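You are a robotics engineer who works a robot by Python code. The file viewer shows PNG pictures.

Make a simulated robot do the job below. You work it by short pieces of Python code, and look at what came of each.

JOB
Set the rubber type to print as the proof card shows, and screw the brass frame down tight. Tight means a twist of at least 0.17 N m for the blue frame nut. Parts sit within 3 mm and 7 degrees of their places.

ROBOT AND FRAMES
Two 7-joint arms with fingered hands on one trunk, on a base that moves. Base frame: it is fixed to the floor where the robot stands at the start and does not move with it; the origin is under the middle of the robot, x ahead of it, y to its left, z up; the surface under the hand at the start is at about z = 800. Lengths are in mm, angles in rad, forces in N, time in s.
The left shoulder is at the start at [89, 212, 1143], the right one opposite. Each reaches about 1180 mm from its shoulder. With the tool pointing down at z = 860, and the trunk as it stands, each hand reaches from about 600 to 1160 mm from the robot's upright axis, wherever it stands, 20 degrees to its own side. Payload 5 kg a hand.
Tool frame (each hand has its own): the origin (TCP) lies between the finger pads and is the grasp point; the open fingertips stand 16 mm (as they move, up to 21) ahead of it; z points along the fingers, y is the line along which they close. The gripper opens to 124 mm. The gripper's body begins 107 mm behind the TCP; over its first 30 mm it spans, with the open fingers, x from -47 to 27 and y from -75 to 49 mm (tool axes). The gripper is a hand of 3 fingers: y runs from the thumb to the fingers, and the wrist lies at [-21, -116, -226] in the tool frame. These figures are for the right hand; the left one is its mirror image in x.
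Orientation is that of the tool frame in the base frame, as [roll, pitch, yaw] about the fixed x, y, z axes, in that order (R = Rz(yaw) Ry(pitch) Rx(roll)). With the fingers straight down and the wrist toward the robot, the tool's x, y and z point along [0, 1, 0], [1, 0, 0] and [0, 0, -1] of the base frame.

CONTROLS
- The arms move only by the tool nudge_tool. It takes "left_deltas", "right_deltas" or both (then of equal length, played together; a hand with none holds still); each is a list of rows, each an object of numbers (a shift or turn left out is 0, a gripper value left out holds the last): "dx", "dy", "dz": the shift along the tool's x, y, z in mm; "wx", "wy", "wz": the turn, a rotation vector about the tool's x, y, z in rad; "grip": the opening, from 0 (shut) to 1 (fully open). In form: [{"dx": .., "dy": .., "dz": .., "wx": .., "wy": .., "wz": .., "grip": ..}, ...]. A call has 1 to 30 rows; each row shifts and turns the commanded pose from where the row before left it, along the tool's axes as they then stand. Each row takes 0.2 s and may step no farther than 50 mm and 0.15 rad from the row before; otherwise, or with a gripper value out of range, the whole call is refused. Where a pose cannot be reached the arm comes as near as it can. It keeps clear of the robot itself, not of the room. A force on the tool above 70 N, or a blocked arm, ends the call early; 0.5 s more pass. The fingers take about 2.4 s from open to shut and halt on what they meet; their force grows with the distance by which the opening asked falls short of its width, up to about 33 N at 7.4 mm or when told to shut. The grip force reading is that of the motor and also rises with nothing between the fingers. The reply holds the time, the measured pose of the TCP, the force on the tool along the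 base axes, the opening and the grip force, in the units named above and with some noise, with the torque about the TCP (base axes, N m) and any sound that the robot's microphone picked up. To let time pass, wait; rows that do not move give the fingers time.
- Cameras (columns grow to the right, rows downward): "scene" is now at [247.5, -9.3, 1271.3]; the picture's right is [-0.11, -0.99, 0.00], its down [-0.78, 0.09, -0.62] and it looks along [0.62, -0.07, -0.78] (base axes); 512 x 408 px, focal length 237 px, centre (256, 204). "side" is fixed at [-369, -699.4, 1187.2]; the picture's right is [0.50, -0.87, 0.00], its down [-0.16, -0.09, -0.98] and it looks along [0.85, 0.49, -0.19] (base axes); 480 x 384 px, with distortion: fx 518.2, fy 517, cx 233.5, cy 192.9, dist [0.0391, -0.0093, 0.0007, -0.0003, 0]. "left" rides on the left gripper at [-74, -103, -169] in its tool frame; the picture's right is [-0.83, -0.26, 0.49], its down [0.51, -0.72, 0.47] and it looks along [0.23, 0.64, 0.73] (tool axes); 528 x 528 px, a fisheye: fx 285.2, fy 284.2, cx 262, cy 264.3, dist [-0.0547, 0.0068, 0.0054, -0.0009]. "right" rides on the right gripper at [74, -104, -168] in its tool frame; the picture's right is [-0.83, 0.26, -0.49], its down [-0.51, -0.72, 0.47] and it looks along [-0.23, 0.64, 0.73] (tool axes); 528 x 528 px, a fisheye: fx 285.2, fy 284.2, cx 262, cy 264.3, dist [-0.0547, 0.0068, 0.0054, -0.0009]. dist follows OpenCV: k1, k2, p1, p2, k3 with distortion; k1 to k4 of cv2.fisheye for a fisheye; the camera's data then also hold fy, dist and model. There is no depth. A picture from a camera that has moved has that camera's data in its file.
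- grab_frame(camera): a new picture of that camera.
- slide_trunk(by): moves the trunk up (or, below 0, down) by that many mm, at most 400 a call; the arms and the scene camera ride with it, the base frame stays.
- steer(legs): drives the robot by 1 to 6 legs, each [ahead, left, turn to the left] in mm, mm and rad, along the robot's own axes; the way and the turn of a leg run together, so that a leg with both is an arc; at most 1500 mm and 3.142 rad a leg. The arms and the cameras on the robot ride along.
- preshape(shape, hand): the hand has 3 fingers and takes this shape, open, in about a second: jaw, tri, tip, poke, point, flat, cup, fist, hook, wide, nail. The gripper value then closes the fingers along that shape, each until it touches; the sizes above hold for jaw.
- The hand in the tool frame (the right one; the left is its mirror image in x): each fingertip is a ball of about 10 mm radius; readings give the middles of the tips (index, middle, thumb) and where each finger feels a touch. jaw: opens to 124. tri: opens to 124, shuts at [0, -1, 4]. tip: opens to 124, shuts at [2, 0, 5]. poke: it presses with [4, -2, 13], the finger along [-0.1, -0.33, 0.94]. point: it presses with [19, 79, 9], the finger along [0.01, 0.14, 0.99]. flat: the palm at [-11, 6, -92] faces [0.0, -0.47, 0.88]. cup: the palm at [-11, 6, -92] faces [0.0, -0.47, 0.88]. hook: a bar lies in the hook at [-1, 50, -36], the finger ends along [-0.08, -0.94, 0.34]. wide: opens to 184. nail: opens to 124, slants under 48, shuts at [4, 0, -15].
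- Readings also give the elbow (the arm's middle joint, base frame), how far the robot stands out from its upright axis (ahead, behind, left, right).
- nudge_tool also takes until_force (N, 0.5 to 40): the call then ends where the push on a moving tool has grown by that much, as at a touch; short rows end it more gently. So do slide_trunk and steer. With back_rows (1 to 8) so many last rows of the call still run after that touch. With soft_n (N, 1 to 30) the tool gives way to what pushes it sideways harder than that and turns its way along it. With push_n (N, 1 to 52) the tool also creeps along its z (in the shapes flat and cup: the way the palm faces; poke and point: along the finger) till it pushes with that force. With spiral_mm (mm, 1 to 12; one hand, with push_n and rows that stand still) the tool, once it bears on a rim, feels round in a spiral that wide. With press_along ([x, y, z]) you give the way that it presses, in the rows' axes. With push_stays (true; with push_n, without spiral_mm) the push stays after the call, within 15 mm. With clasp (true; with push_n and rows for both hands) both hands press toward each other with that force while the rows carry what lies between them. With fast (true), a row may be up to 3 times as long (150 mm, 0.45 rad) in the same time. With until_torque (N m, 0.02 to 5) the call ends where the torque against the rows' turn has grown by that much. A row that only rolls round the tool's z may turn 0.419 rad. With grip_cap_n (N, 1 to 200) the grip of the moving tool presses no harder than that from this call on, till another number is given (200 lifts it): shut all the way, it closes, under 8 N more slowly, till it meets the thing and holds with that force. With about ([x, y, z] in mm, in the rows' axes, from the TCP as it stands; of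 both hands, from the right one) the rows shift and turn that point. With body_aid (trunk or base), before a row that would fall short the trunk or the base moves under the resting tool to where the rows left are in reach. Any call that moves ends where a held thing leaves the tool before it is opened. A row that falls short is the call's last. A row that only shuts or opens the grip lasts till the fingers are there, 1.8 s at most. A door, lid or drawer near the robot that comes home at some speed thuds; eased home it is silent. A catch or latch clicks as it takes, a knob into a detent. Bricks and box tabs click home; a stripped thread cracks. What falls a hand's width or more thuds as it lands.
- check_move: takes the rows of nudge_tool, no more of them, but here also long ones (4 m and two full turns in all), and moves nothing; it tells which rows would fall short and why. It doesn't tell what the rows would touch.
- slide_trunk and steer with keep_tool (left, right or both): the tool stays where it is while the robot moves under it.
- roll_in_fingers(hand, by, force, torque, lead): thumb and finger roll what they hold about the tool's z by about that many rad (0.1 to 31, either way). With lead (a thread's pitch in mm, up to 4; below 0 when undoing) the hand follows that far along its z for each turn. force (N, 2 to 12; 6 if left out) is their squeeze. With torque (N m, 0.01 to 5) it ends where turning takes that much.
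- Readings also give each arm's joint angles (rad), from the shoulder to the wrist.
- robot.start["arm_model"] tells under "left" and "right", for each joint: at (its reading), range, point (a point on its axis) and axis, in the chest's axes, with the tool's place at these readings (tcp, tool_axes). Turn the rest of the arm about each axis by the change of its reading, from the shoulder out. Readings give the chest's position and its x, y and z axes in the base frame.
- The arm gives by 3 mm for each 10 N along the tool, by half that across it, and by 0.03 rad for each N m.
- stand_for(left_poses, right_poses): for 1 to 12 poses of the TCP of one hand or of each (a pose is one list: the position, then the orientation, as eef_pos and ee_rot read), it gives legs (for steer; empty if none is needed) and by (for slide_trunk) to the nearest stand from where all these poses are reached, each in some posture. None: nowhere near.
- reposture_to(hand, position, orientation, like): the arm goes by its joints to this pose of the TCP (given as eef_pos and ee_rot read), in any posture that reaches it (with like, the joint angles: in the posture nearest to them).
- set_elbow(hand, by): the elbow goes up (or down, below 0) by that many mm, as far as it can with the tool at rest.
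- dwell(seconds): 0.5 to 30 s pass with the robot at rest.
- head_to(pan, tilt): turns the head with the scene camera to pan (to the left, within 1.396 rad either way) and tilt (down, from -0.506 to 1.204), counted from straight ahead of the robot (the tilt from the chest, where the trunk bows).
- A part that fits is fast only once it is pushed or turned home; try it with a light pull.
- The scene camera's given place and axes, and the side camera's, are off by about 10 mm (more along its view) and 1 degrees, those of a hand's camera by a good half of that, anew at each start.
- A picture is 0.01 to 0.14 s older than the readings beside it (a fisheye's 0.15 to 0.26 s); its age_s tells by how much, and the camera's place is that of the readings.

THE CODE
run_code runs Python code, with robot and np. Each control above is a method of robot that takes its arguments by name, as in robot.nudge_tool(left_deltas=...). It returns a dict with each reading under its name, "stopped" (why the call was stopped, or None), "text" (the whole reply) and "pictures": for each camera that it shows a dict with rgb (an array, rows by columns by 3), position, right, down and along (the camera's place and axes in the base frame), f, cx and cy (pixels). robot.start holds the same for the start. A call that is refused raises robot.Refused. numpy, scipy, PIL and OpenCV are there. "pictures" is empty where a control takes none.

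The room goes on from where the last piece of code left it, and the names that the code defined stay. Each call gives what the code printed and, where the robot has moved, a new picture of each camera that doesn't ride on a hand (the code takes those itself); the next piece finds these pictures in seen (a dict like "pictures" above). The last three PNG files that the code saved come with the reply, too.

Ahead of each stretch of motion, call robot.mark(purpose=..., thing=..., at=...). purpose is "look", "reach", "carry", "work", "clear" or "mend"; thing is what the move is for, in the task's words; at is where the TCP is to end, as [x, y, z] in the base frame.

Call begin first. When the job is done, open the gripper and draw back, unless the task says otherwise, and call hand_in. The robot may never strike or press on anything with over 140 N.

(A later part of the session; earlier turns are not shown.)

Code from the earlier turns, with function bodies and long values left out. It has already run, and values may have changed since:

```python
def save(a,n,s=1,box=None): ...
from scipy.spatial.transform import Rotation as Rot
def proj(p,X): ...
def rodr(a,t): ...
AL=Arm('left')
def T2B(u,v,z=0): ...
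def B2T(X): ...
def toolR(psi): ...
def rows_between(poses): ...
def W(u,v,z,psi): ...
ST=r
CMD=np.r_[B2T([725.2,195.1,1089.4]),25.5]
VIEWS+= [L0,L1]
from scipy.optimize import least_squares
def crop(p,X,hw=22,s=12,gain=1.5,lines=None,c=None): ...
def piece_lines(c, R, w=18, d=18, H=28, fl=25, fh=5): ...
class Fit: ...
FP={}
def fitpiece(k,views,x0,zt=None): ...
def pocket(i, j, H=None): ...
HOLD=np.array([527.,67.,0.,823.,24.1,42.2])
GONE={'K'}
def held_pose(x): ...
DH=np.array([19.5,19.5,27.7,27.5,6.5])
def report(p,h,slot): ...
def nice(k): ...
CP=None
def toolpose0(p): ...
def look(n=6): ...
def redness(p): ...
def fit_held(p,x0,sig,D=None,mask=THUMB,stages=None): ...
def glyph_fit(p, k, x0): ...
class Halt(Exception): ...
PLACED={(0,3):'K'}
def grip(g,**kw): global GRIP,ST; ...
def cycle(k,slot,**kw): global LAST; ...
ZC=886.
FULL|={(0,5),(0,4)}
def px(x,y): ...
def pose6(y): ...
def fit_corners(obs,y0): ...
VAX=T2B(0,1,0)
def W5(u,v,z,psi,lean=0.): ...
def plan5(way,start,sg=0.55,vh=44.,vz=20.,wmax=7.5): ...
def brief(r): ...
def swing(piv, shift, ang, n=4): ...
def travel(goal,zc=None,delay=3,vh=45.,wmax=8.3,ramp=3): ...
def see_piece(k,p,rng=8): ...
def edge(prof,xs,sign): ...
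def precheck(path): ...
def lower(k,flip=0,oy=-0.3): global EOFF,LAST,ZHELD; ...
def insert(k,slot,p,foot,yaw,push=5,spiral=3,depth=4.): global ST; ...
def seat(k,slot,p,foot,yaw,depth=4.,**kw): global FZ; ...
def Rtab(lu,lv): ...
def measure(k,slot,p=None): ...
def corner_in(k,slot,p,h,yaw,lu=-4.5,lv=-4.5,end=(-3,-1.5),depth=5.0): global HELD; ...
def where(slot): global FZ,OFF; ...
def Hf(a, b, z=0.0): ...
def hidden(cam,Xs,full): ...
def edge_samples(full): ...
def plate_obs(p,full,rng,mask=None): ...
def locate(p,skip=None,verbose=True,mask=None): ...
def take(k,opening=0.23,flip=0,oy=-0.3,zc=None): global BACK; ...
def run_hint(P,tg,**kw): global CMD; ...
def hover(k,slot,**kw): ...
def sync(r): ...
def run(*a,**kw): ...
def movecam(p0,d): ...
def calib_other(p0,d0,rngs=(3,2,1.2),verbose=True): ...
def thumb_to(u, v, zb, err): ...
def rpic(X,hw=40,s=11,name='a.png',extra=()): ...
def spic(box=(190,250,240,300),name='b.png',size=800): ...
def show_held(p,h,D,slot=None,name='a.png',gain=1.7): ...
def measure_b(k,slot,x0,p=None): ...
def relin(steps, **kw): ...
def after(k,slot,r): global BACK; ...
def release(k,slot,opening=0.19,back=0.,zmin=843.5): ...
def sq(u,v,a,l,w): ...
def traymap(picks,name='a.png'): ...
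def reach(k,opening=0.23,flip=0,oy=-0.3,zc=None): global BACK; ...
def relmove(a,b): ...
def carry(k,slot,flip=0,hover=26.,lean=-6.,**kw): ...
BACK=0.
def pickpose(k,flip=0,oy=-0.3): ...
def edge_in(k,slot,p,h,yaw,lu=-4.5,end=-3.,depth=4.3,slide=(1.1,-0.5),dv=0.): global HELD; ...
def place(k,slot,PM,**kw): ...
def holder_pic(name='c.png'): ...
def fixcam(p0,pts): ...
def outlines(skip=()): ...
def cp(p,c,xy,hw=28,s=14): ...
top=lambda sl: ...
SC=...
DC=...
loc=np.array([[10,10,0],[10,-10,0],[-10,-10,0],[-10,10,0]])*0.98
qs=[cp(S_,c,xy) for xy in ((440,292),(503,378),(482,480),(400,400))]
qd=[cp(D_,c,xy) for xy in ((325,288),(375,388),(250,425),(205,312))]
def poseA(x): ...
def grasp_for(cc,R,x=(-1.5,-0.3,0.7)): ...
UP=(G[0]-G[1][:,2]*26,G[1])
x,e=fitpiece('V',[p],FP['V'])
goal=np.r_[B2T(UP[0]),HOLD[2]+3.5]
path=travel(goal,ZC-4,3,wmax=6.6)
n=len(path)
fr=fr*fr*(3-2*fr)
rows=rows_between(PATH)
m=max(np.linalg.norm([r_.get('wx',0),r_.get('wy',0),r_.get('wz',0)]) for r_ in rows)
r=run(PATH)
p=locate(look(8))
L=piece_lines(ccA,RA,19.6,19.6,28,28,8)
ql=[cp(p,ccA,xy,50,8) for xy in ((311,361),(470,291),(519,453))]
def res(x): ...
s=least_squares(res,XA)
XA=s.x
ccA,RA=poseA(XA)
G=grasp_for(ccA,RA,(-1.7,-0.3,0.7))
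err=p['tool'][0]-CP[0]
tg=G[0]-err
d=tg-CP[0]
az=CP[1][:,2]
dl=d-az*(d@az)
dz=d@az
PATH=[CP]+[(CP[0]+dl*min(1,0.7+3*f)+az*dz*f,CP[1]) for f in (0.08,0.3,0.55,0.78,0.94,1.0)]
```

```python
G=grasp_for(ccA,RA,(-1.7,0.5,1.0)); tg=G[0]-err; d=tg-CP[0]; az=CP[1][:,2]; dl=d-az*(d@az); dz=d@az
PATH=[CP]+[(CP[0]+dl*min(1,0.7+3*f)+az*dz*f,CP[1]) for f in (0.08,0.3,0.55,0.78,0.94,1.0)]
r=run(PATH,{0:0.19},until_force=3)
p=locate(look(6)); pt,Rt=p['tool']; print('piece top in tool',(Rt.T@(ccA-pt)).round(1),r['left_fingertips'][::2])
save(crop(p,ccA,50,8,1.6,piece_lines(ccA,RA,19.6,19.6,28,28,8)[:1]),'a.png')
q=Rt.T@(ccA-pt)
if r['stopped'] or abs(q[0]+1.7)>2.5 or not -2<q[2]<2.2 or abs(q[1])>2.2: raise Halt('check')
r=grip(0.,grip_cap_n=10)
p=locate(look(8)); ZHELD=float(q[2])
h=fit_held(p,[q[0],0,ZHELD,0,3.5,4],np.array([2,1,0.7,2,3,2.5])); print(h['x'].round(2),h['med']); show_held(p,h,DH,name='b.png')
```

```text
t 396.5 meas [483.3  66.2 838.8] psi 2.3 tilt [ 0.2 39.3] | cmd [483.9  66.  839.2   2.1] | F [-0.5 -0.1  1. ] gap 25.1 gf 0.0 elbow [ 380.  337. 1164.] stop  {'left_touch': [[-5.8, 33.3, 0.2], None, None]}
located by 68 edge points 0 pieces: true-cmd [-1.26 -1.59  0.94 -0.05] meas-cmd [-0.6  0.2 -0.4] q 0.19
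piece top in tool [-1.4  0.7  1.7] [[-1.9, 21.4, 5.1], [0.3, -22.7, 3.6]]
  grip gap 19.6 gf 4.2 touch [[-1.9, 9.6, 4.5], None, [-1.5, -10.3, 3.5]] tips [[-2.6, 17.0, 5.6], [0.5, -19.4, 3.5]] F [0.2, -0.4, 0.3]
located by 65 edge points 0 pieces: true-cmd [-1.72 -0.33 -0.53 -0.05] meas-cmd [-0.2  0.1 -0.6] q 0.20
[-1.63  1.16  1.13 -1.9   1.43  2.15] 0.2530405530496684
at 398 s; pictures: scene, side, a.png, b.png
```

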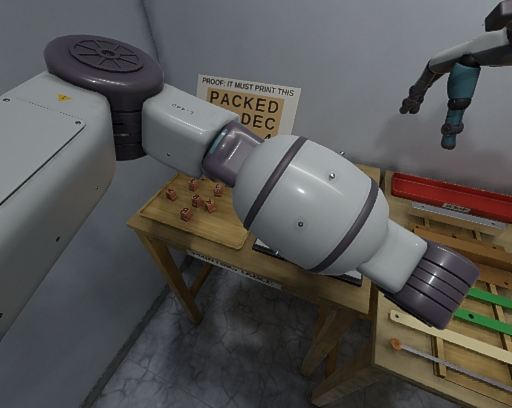

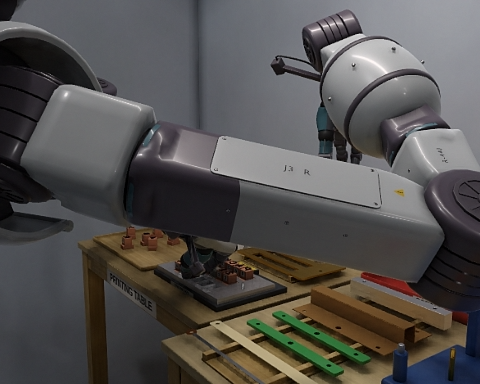

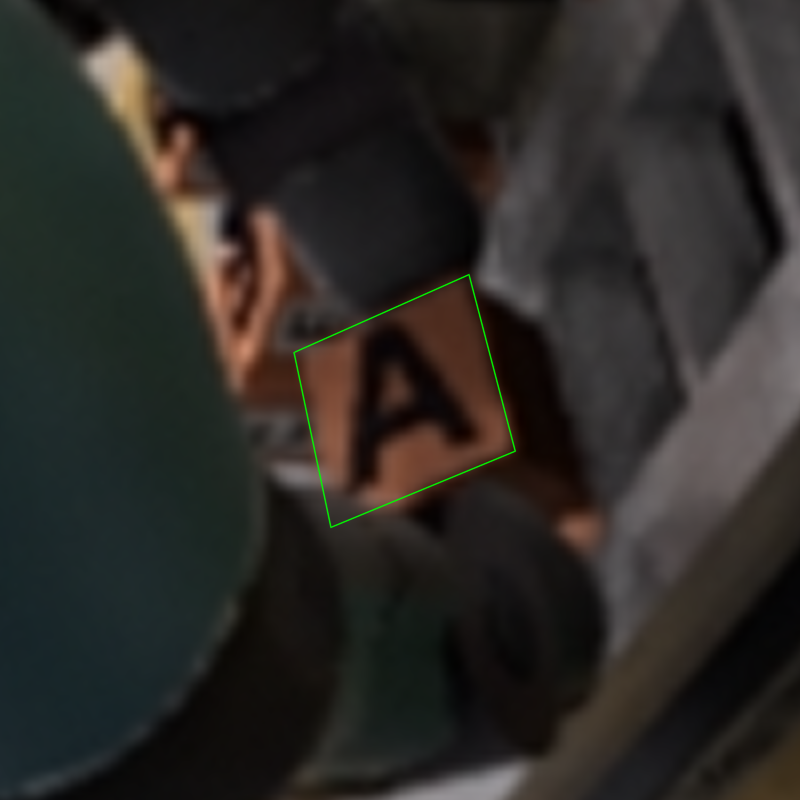

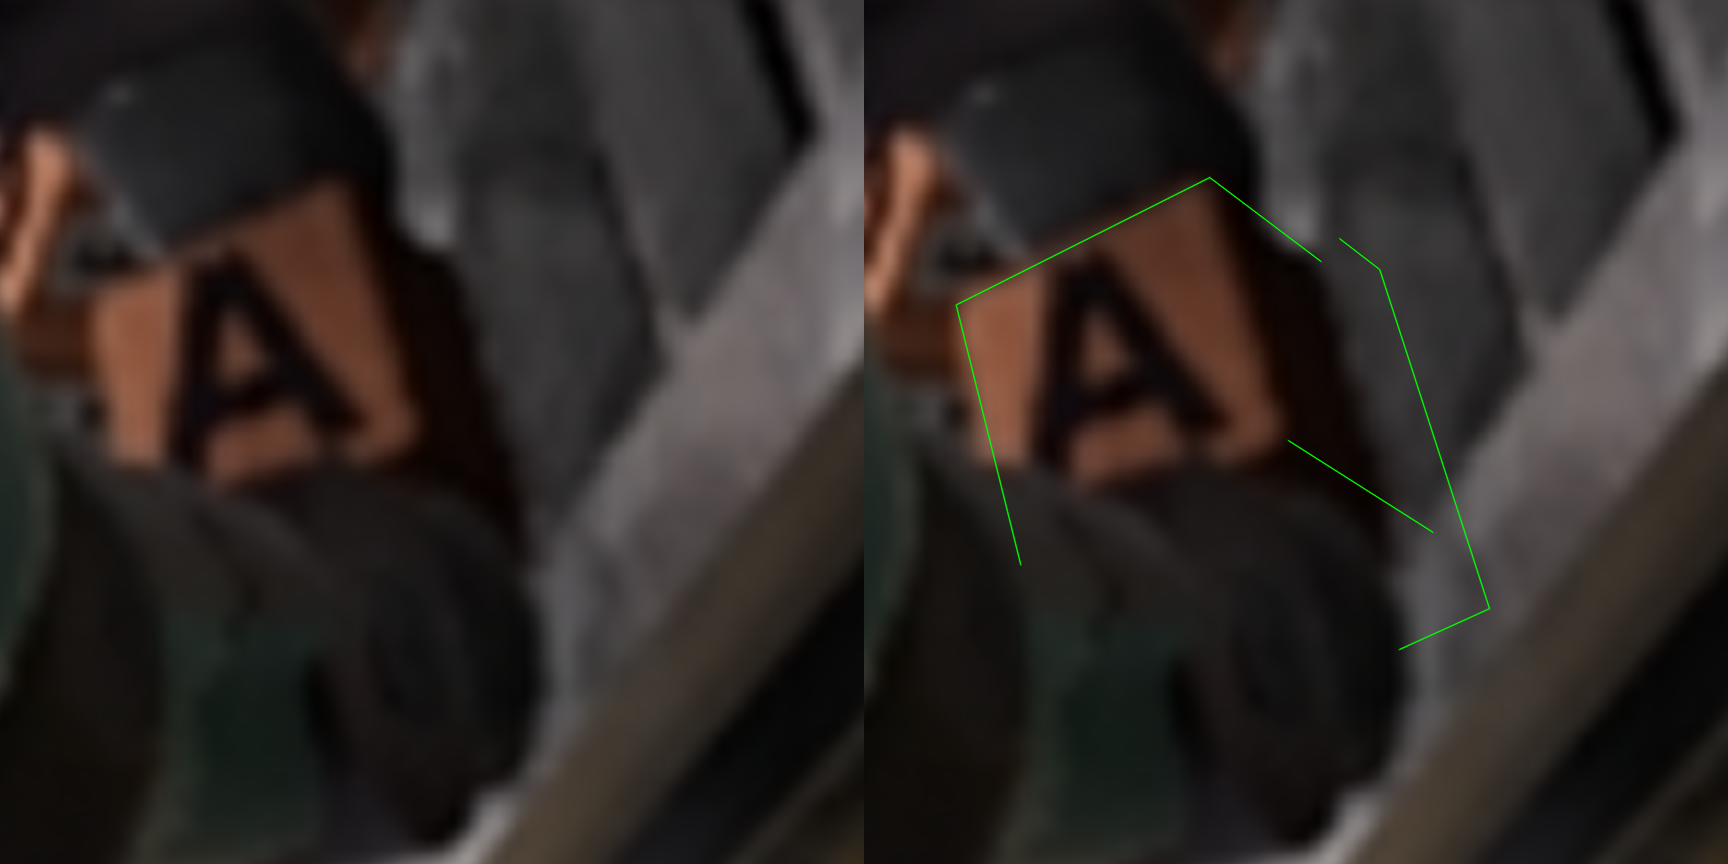

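```python
ZHELD=1.0; foot=np.array([-0.5,0.3,28.7]); P0,R0=CP; az=R0[:,2]
out=RA[:,2]*0.8+np.array([0,0,0.25]); out/=np.linalg.norm(out)
PATH=[CP]+[(P0+out*s,R0) for s in (2.5,7,13)]
F1=PATH[-1][0]+R0@foot; R2=rodr(VAX,np.radians(-6))@rodr(T2B(1,0,0),np.radians(-2))@toolR(HOLD[2]+4.0); F2=T2B(*pocket(2,3))+T2B(2.4,-0.8,22)
rv=Rot.from_matrix(R2@R0.T).as_rotvec()
for f,g in zip((0.05,0.17,0.33,0.5,0.66,0.82,0.94,1.0),(0.3,0.55,0.75,0.9,1.02,1.08,1.05,1.0)):
    Rt=Rot.from_rotvec(rv*f).as_matrix()@R0; Fp=F1+(F2-F1)*np.array([f,f,g]); PATH.append((Fp-Rt@foot,Rt))
print([np.round(B2T(a+b@foot)).tolist() for a,b in PATH])
robot.mark(purpose='mend',thing='rubber type A (tilted in its pocket)',at=list(T2B(484,79,845)))
r=run(PATH,grip_cap_n=12); print(r['left_joint angles'])
PM=measure('A3',(2,3))
```

```text
[[484.0, 85.0, 818.0], [484.0, 84.0, 820.0], [484.0, 81.0, 824.0], [484.0, 78.0, 828.0], [484.0, 78.0, 833.0], [485.0, 78.0, 836.0], [485.0, 77.0, 839.0], [485.0, 77.0, 841.0], [486.0, 77.0, 842.0], [486.0, 77.0, 843.0], [486.0, 77.0, 843.0], [486.0, 77.0, 842.0]]
t 400.5 meas [483.5  78.6 871.6] psi 3.7 tilt [ 6.1 -1.8] | cmd [483.1  78.5 870.5   3.7] | F [-0.  -0.1  0.1] gap 18.5 gf 12.3 elbow [ 251.  527. 1146.] stop  {'left_touch': [[-2.4, 9.8, 5.5], None, [-0.9, -10.3, 3.0]]}
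[2.161, 0.45, -1.751, 2.33, 0.698, -1.4, 1.639]
located by 114 edge points 0 pieces: true-cmd [-0.9   1.86 -0.73  0.35] meas-cmd [0.3 0.1 1.1] q 0.17
held [-0.8   1.17  0.86  1.21 -2.22  5.9 ] foot [-1.84  0.53 28.54] med 0.14 | foot-pocket [ 1.84 -0.03 21.5 ] yaw -1.6 lean [-4.9  3.8]
  glyph [-0.6  2.1  4. ] 0.95
at 401 s; pictures: scene, side, a.png
```

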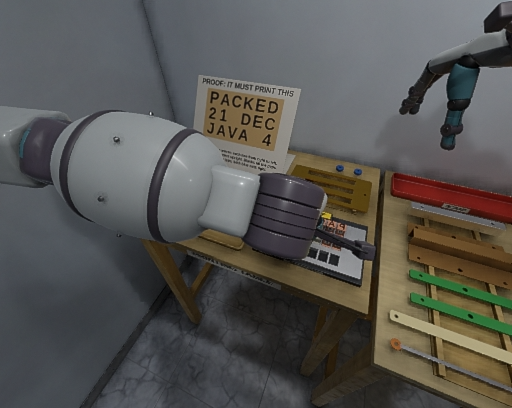

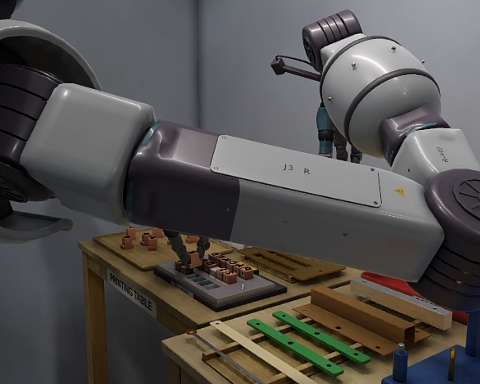

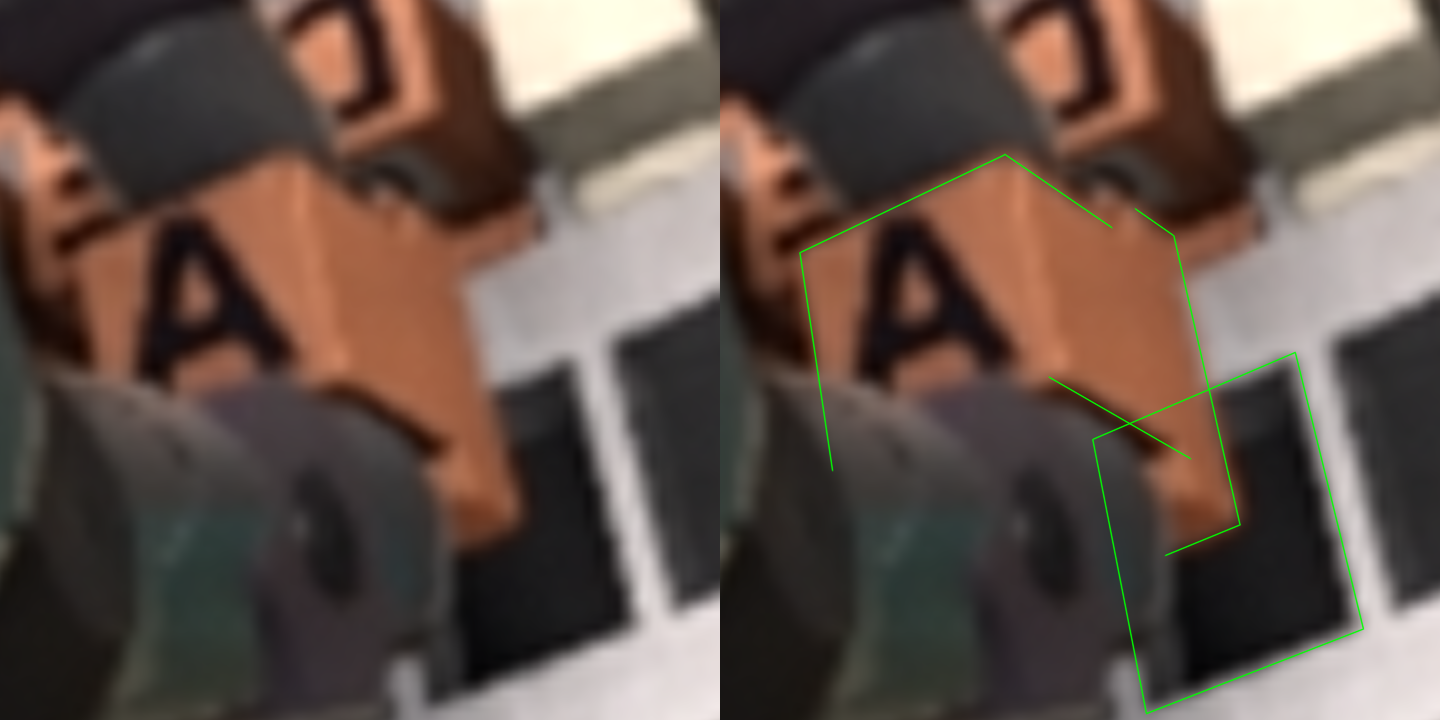

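```python
def after(k,slot,r):
    global BACK
    p=locate(look(4),verbose=False); H=20 if k[0]!='b' else 14
    c=T2B(*pocket(*slot))+[0,0,H]
    save(crop(p,None,60,7,1.6,piece_lines(c,Rtab(0,0),19.5,19.5)[:1],c=(275,322)),'b.png')
    pt,Rt=p['tool']; ft=[B2T(pt+Rt@np.array(f))-B2T(c) for f in r['left_fingertips'][::2]]
    ci=ft[0][0]-17.6; ct=-ft[1][0]-18.8; cb=32-(ft[0][0]+9.3+0.55*max(20-H-ft[0][2],-3))
    BACK=float(np.clip((min(ci,cb+3)-ct)/2,-0.6,1.5)) if min(ci,ct)<2.5 else 0.
    print('  tips from the seated top',np.round(ft,1).tolist(),'clearance index %.1f thumb %.1f behind %.1f'%(ci,ct,cb),r.get('left_touch'))
    return ci,ct,cb
def release(k,slot,opening=0.205,back=0.,zmin=843.5):
    FULL.add(slot); PLACED[slot]=k
    robot.mark(purpose='clear',thing=nice(k),at=list(T2B(CMD[0],CMD[1],ZC)))
    up=max(min(zmin-VIEWS[-1]['tool'][0][2],-2.8-FZ),0)
    if up>1.3 or back: r=run([CP,(CP[0]+T2B(-back,0,up+0.3*(up>0)),CP[1])],tail=[dict(grip=opening)],quiet=True)
    else: r=grip(opening)
    print('  released gap',r['left_finger_gap'],'up %.1f'%up,r['left_contact_force']); ci,ct,cb=after(k,slot,r)
    if min(ci,ct)<2 and cb>1.5: r=grip(opening+0.026); after(k,slot,r)
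    if r.get('left_touch') and any(t is not None for t in r['left_touch']): raise Halt('still touching')
def place(k,slot,PM,**kw):
    edge_in(k,slot,*PM,**kw)
    if FZ>(-2.6 if ST['stopped'] else -1.8): raise Halt('not in')
    release(k,slot)
place('A3',(2,3),PM,dv=-0.15)
```

```text
t 403.1 meas [483.3  76.2 849.3] psi 4.4 tilt [5.3 1.4] | cmd [483.4  76.6 849.1   4.4] | F [-0.8  0.7  2.1] gap 17.4 gf 12.4 elbow [ 269.  511. 1137.] stop stopped in row 10 (left hand): the force on the tool changed by as much as  {'left_touch': [[-1.7, 11.1, 5.3], None, [-1.5, -8.6, 3.3]]}
  corner off [ 1.4 -1.7 -0.3] foot middle z 0.8 lean [-4.5  0.4] true-cmd [-1.4  0.5 -0.3] n 7 0
Traceback (most recent call last):
  File "code134", line 24, in <module>
    place('A3',(2,3),PM,dv=-0.15)
    ~~~~~^^^^^^^^^^^^^^^^^^^^^^^^
  File "code134", line 22, in place
    if FZ>(-2.6 if ST['stopped'] else -1.8): raise Halt('not in')
                                             ^^^^^^^^^^^^^^^^^^^^
Halt: not in
at 403 s; pictures: scene, side, b.png
```

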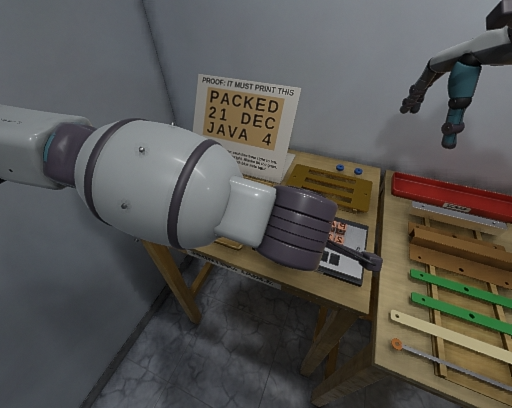

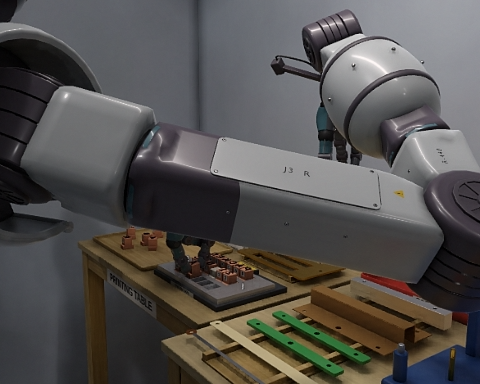

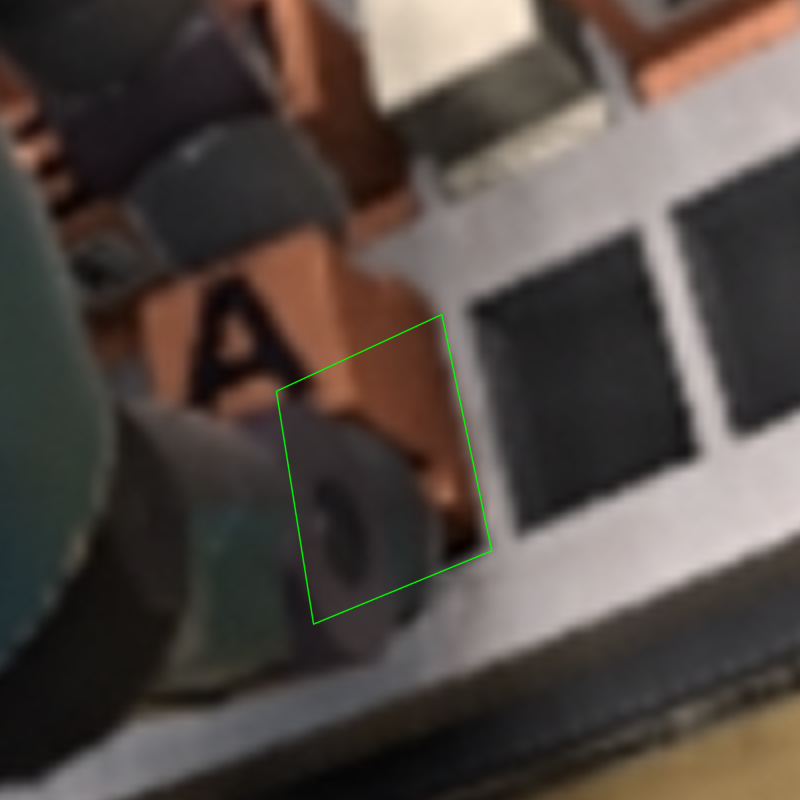

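```python
p=locate(look(8)); h0=PM[1]['x']
h=fit_held(p,h0,np.array([0.7,0.5,0.4,1.5,2.5,1.5]),stages=[('red',1.5,True),('lin',0.8,False)]); g,sc=glyph_fit(p,'A3',h['x']); report(p,h,(2,3)); print(g.round(1),sc); show_held(p,h,DH,(2,3)); spic((175,250,225,300),'c.png')
```

```text
located by 95 edge points 0 pieces: true-cmd [-1.37  0.49 -0.31  0.17] meas-cmd [-0.2 -0.5  0.2] q 0.17
held [-1.1   1.8   0.71  0.52 -0.3   6.04] foot [-1.23  1.54 28.41] med 0.13 | foot-pocket [ 2.34 -1.07  0.7 ] yaw -1.2 lean [-4.9 -1.1]
[-0.9  3.   4.9] 0.9532364667078196
at 403 s; pictures: a.png, c.png
```

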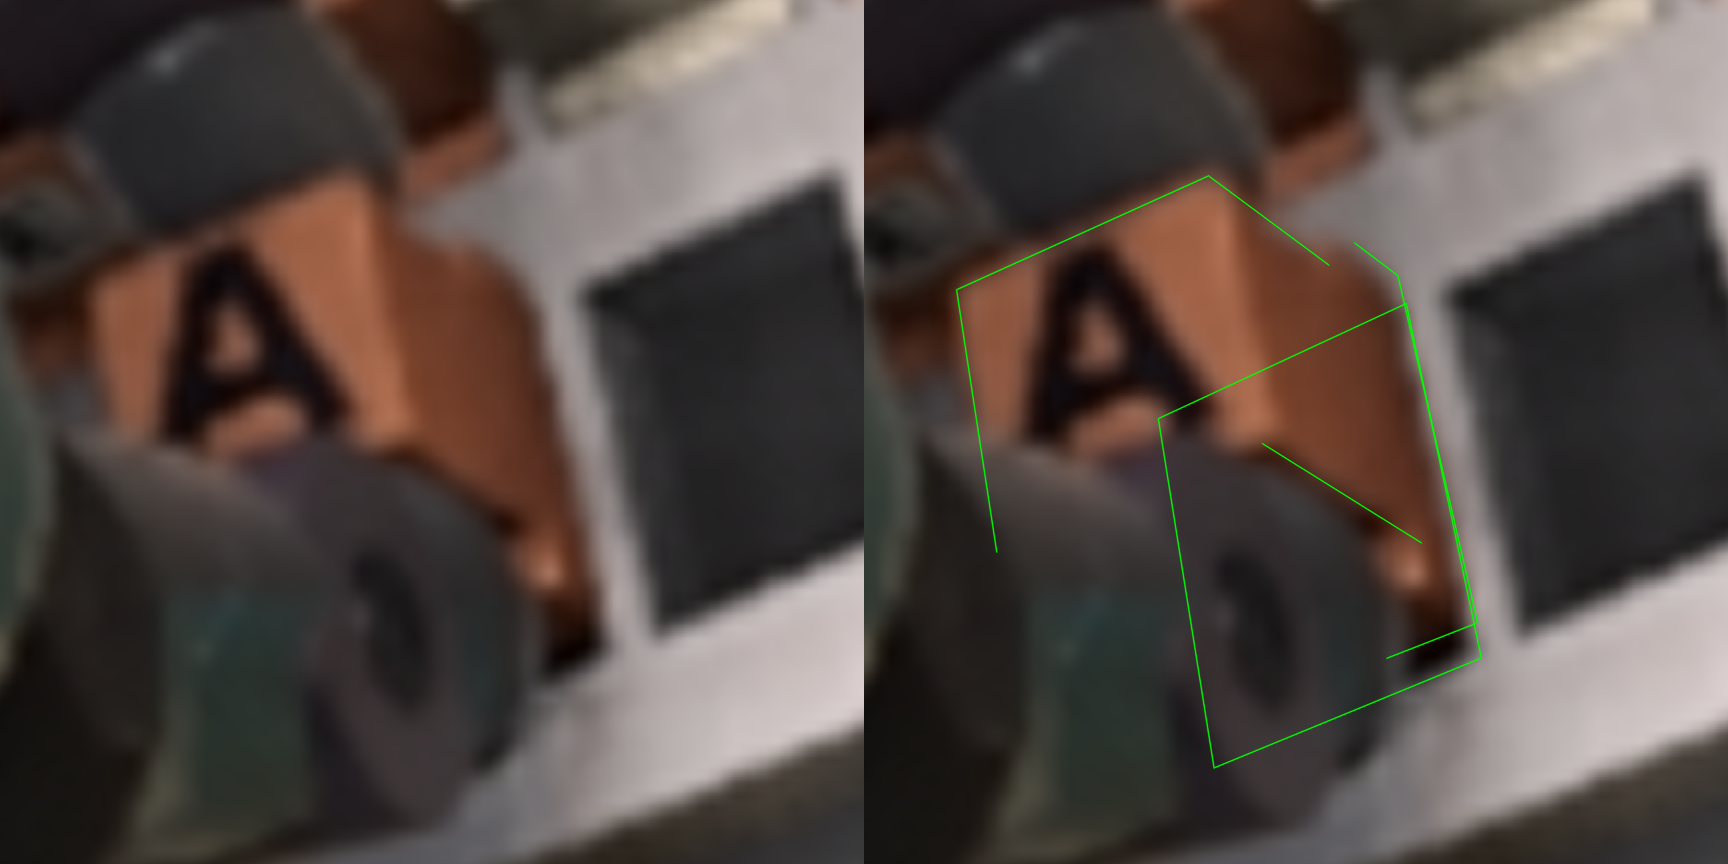

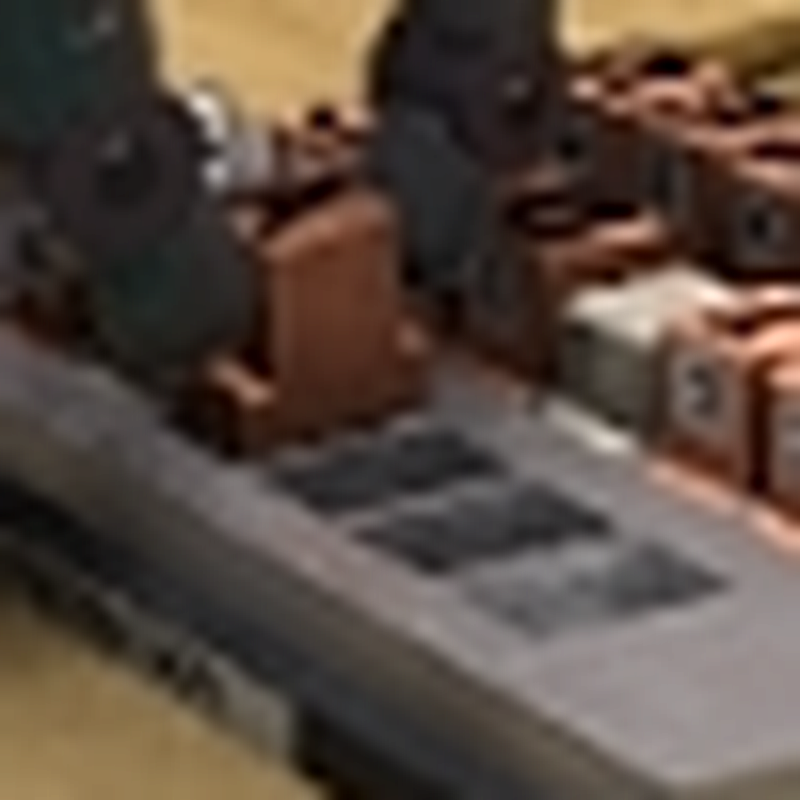

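```python
Rh=held_pose([0,0,0,h['x'][3],h['x'][4],5.5])[1]; HELD=(h['foot']+Rh@np.array([-14,-10,0.3]),Rh)
r=relin([(-0.6,0.6,1.6,0),(-1.3,1.25,1.6,0),(-1.4,1.25,0.4,0),(-1.6,1.25,-0.7,0),(-2.1,1.2,-1.5,0),(-2.4,1.2,-2.3,0.5),(-2.3,1.2,-3.1,1.1),(-2.2,1.2,-3.9,1.7)],f=5)
where((2,3))
if FZ>(-2.6 if ST['stopped'] else -1.8): raise Halt('not in')
release('A3',(2,3))
```

```text
t 405.0 meas [482.1  79.1 843.9] psi 4.5 tilt [3.7 1.3] | cmd [482.1  77.8 844.9   4.4] | F [-0.9 -0.2  1.4] gap 17.4 gf 12.0 elbow [ 268.  515. 1135.] stop  {'left_touch': [[-2.1, 10.3, 5.1], None, [-0.8, -9.9, 2.8]]}
  corner off [ 0.2  0.9 -2.8] foot middle z -1.8 lean [-3.4 -0.9] true-cmd [-1.4  1.1  1.2] n 7 0
  grip gap 25.8 gf 0.0 touch None tips [[-2.0, 22.0, 4.5], [0.2, -23.7, 4.1]] F [1.1, -0.7, -0.8]
  released gap 25.8 up 0.0 [1.1, -0.7, -0.8]
  tips from the seated top [[19.6, 1.2, 1.5], [-26.1, -0.3, -1.3]] clearance index 2.0 thumb 7.3 behind 3.9 None
  grip gap 29.2 gf 0.2 touch None tips [[-2.1, 24.0, 5.0], [0.3, -25.4, 4.0]] F [0.0, -0.2, -0.3]
  tips from the seated top [[21.6, 1.3, 1.1], [-27.8, -0.4, -1.3]] clearance index 4.0 thumb 9.0 behind 1.7 None
at 407 s; pictures: scene, side, b.png
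```

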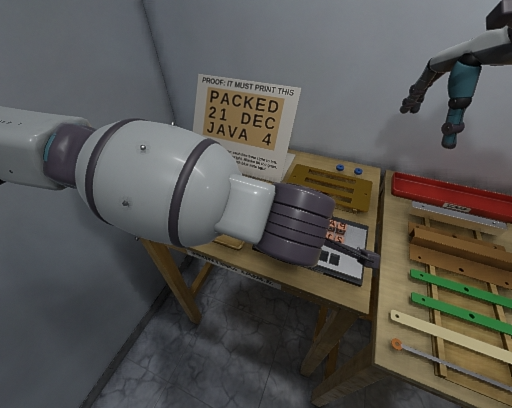

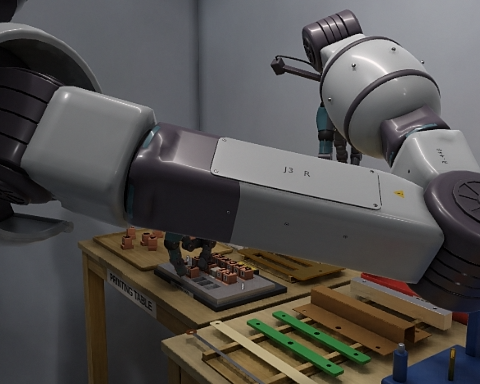

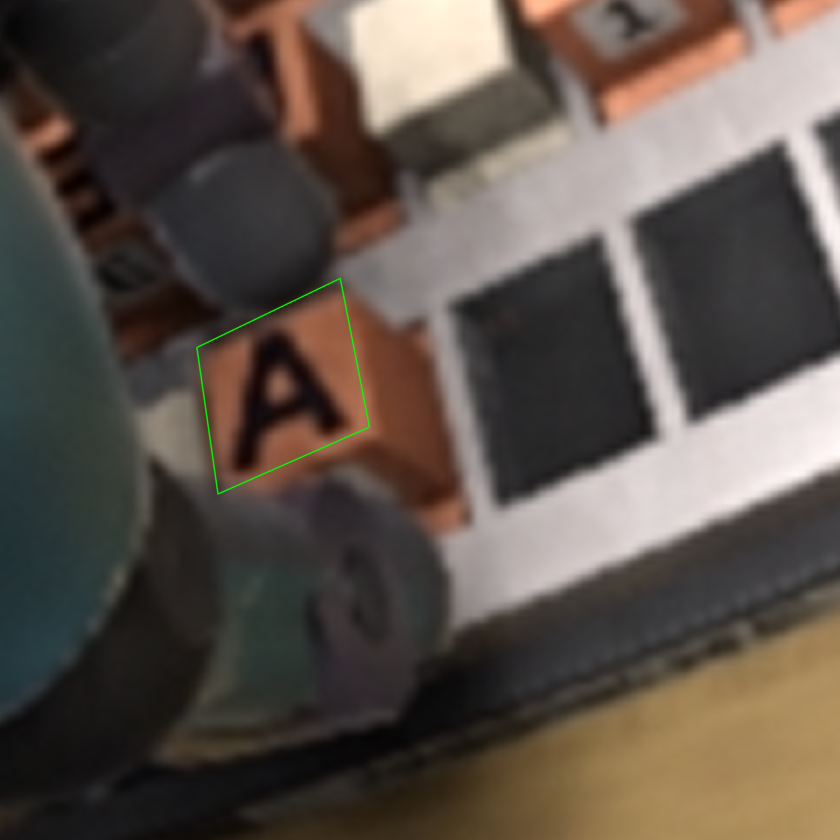

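```python
FP['V']=np.array([526.8,475.0,-102.]); BACK=0.
reach('V'); lower('V'); holder_pic()
```

```text
t 411.4 meas [527.7 476.2 856.6] psi -98.5 tilt [0.1 0.1] | cmd [528.2 474.5 857.3 -98.5] | F [-0.7 -0.4 -0.2] gap 29.5 gf 0.1 elbow [ 124.  613. 1123.] stop  {}
  joints [2.1, 0.768, -1.618, 1.354, 2.196, -1.503, -1.628] margin 0.50 [[-2.1, 24.0, 5.0], [0.3, -25.4, 4.0]]
  camera ok true-cmd [0.7 0.2 0.1]
t 414.1 meas [529.3 475.4 832. ] psi -98.5 tilt [0.  0.2] | cmd [527.7 474.3 832.5 -98.5] | F [-0.1 -0.   0.4] gap 17.7 gf 11.6 elbow [ 128.  611. 1110.] stop  {'left_touch': [[-1.6, 11.9, 4.7], None, [-0.7, -9.6, 2.4]]}
  ZHELD 1.7
at 414 s; pictures: scene, side, d.png, c.png
```

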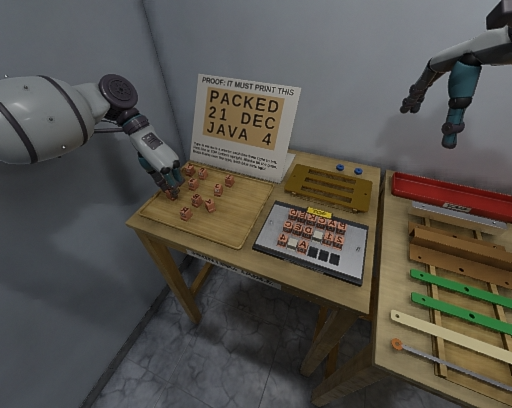

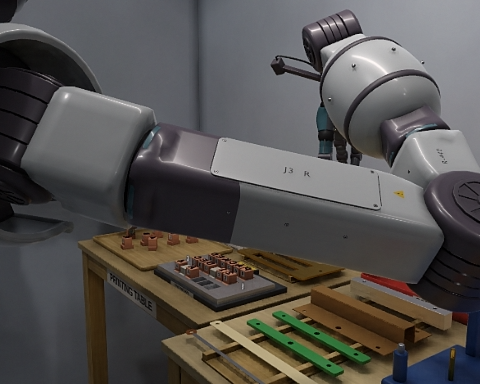

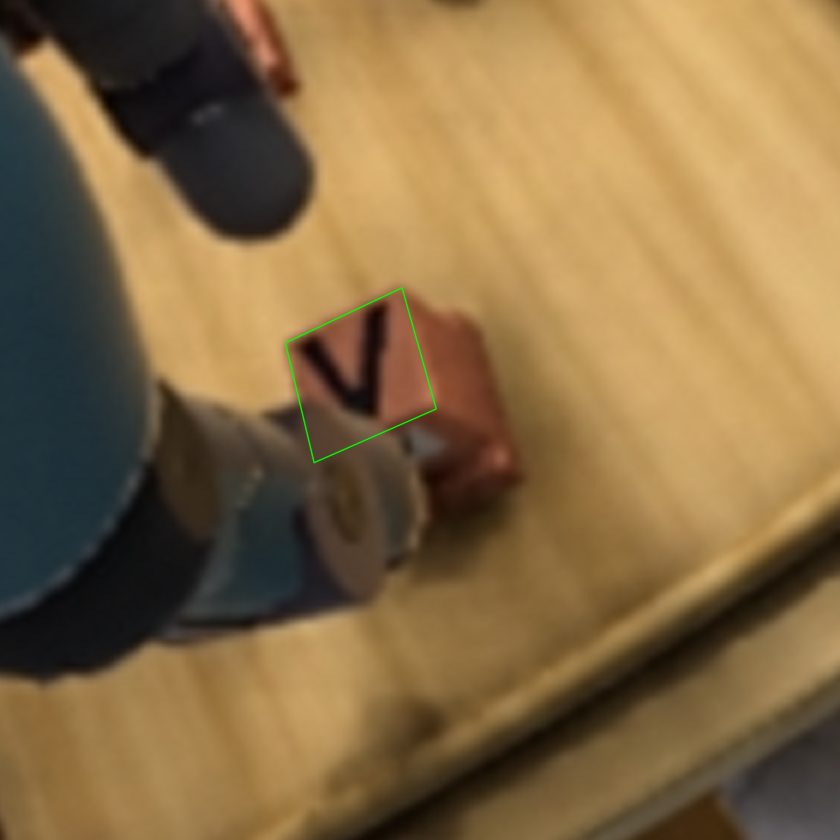

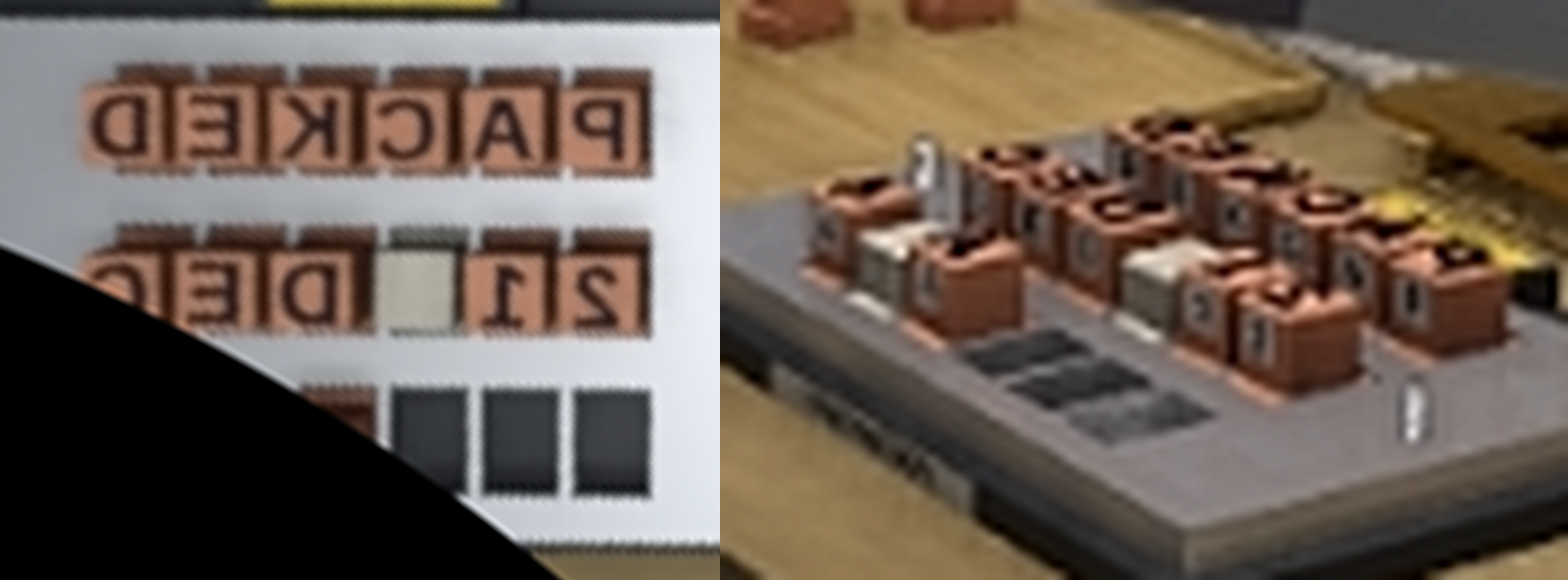

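```python
PM=hover('V',(2,2))
place('V',(2,2),PM)
```

```text
t 418.4 meas [486.1  55.6 877.4] psi 4.4 tilt [5.9 0. ] | cmd [485.7  55.6 877.1   4.3] | F [-0.2 -1.   0.3] gap 16.9 gf 12.2 elbow [ 281.  500. 1161.] stop  [[-2.6, 10.9, 5.1], None, [-1.1, -8.8, 4.0]]
located by 107 edge points 0 pieces: true-cmd [-2.72  2.31  1.96 -0.09] meas-cmd [0.5 0.  0.3] q 0.23
held [-1.99  0.61  1.67 -0.65 -0.55  3.49] foot [-2.27  0.92 29.37] med 0.19 | foot-pocket [ 3.13  1.73 29.99] yaw 1.0 lean [-6.6  0.7]
  glyph [-1.7  2.   3. ] 0.88
t 421.4 meas [482.3  54.2 847.2] psi 3.1 tilt [3.7 0.5] | cmd [482.3  53.6 847.2   3.2] | F [ 2.3  0.2 -0.9] gap 18.0 gf 12.3 elbow [ 282.  497. 1147.] stop stopped in row 12 (left hand): the force on the tool changed by as much as  {'left_touch': [[-1.8, 10.5, 5.2], None, [-1.2, -9.1, 2.9]]}
  corner off [-1.  -1.6 -3.1] foot middle z -2.2 lean [-3.8 -0. ] true-cmd [-2.1  0.6 -0.4] n 6 0
Traceback (most recent call last):
  File "code138", line 2, in <module>
    place('V',(2,2),PM)
    ~~~~~^^^^^^^^^^^^^^
  File "code134", line 22, in place
    if FZ>(-2.6 if ST['stopped'] else -1.8): raise Halt('not in')
                                             ^^^^^^^^^^^^^^^^^^^^
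Halt: not in
at 421 s; pictures: scene, side, a.png, b.png
```

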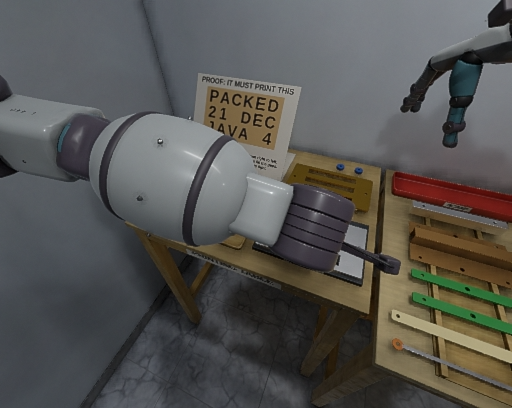

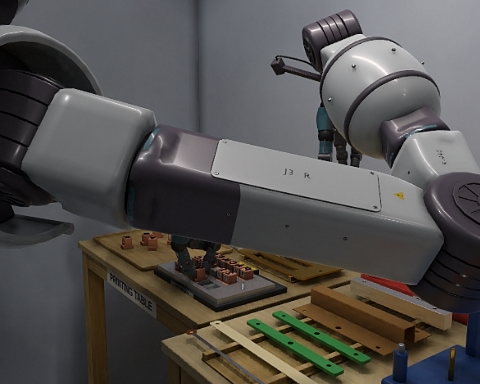

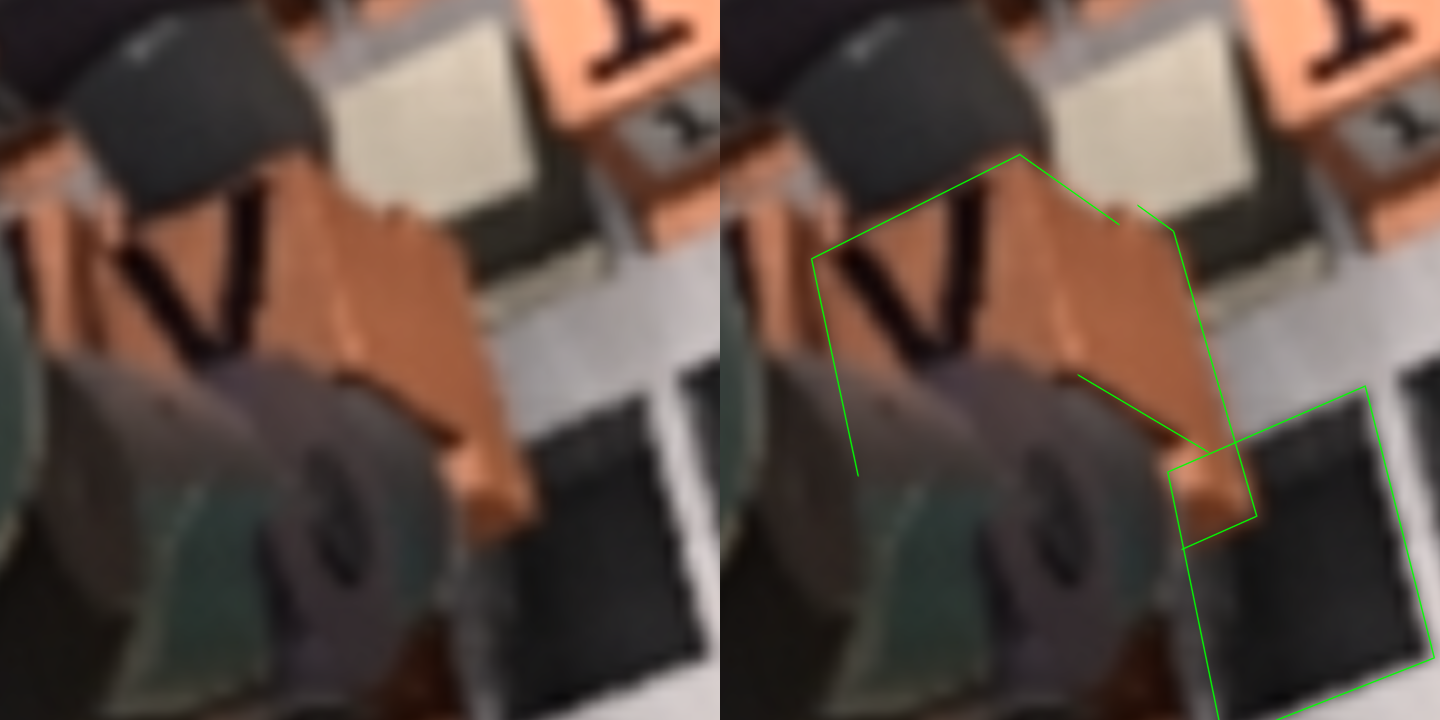

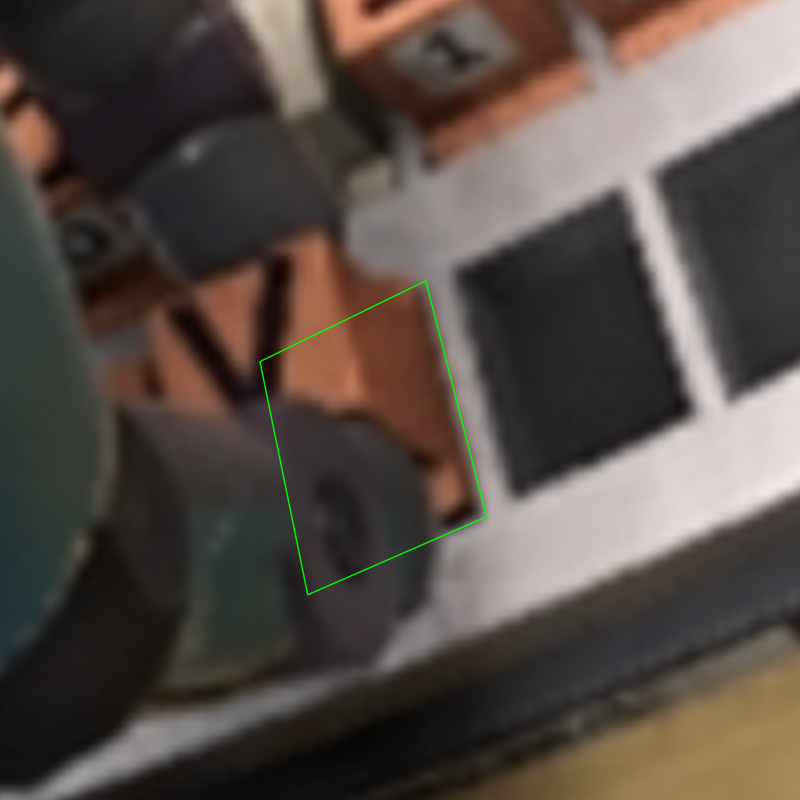

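```python
r=relin([(0.7,0.7,-0.6,0.3),(1.0,1.2,-1.5,0.7),(1.0,1.2,-2.2,1.0)],f=6)
where((2,2))
if FZ>-2.4: raise Halt('not in')
release('V',(2,2))
```

```text
t 422.4 meas [482.1  54.5 844.3] psi 3.0 tilt [2.2 0.3] | cmd [483.8  54.8 844.8   3.2] | F [ 1.9 -1.2  0.9] gap 18.0 gf 12.0 elbow [ 283.  500. 1145.] stop  {'left_touch': [[-1.8, 10.9, 4.6], None, [-1.1, -9.4, 3.5]]}
  corner off [-0.8 -0.3 -5.5] foot middle z -4.8 lean [-2.9  0. ] true-cmd [-3.   0.7 -0.6] n 6 0
  grip gap 25.6 gf 0.0 touch None tips [[-2.7, 21.9, 5.7], [-0.7, -21.7, 3.6]] F [0.0, -0.1, -0.4]
  released gap 25.6 up 0.0 [0.0, -0.1, -0.4]
  tips from the seated top [[18.7, 1.1, -1.7], [-25.0, 0.6, -1.3]] clearance index 1.1 thumb 6.2 behind 3.0 None
  grip gap 29.7 gf 0.1 touch None tips [[-2.4, 24.0, 4.0], [-0.4, -25.0, 3.4]] F [0.2, 0.8, -0.3]
  tips from the seated top [[20.8, 1.4, 0.1], [-28.2, 0.7, -1.2]] clearance index 3.2 thumb 9.4 behind 2.0 None
at 424 s; pictures: scene, side, b.png
```

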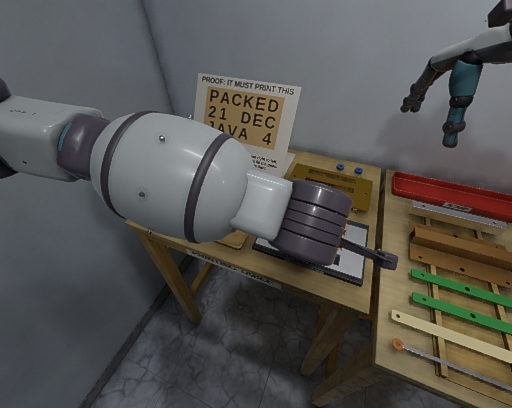

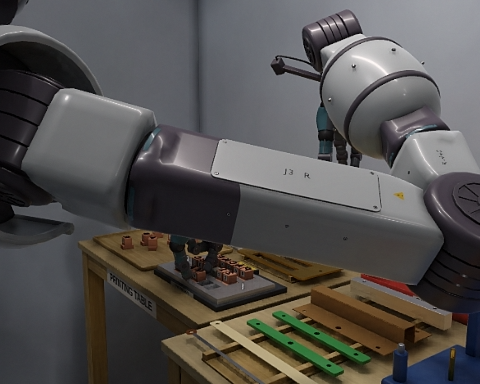

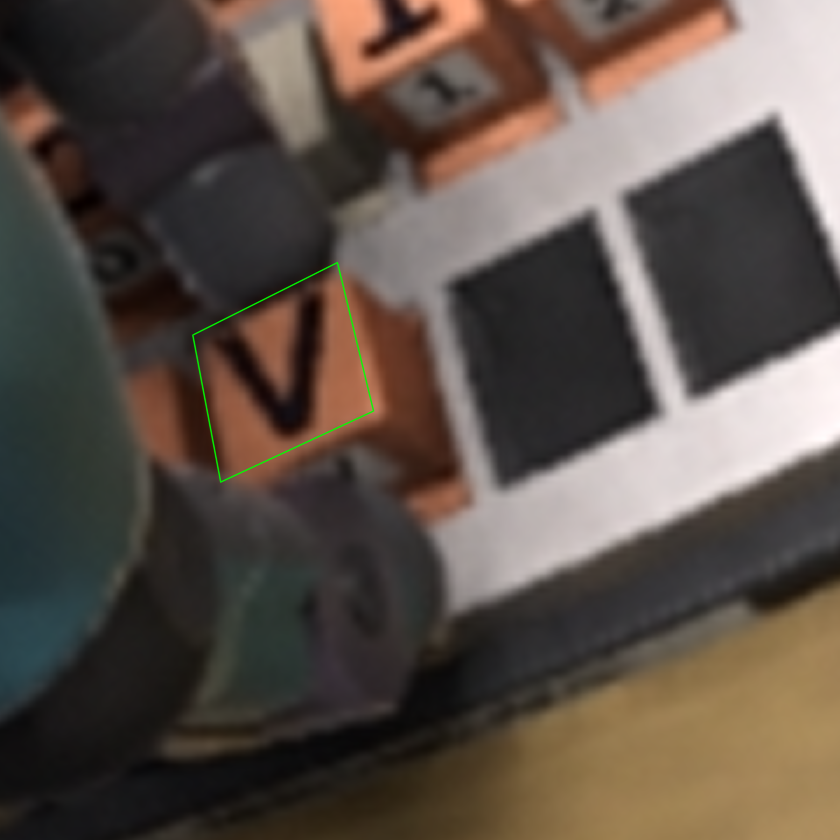

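```python
BACK=0.
reach('A2',opening=0.2,oy=-1.0); lower('A2',0,-1.0); holder_pic()
```

```text
t 429.0 meas [527.5 344.4 857.9] psi -120.4 tilt [0. 0.] | cmd [ 528.8  345.3  857.3 -120.6] | F [-0.   0.8  0.5] gap 26.4 gf 0.1 elbow [ 189.  579. 1122.] stop  {}
  joints [2.105, 0.623, -1.623, 1.484, 2.18, -1.573, -1.712] margin 0.43 [[-1.8, 21.6, 4.8], [-0.3, -22.6, 3.3]]
  camera ok true-cmd [-2.8 -2.   2.5]
t 431.6 meas [528.8 346.7 831.9] psi -120.4 tilt [0.  0.1] | cmd [ 531.1  346.9  831.  -120.6] | F [ 0.5 -0.2  0.3] gap 18.0 gf 11.8 elbow [ 190.  578. 1111.] stop  {'left_touch': [[-2.0, 8.5, 4.7], None, [-0.7, -11.1, 3.0]]}
  ZHELD 0.4
at 432 s; pictures: scene, side, d.png, c.png
```

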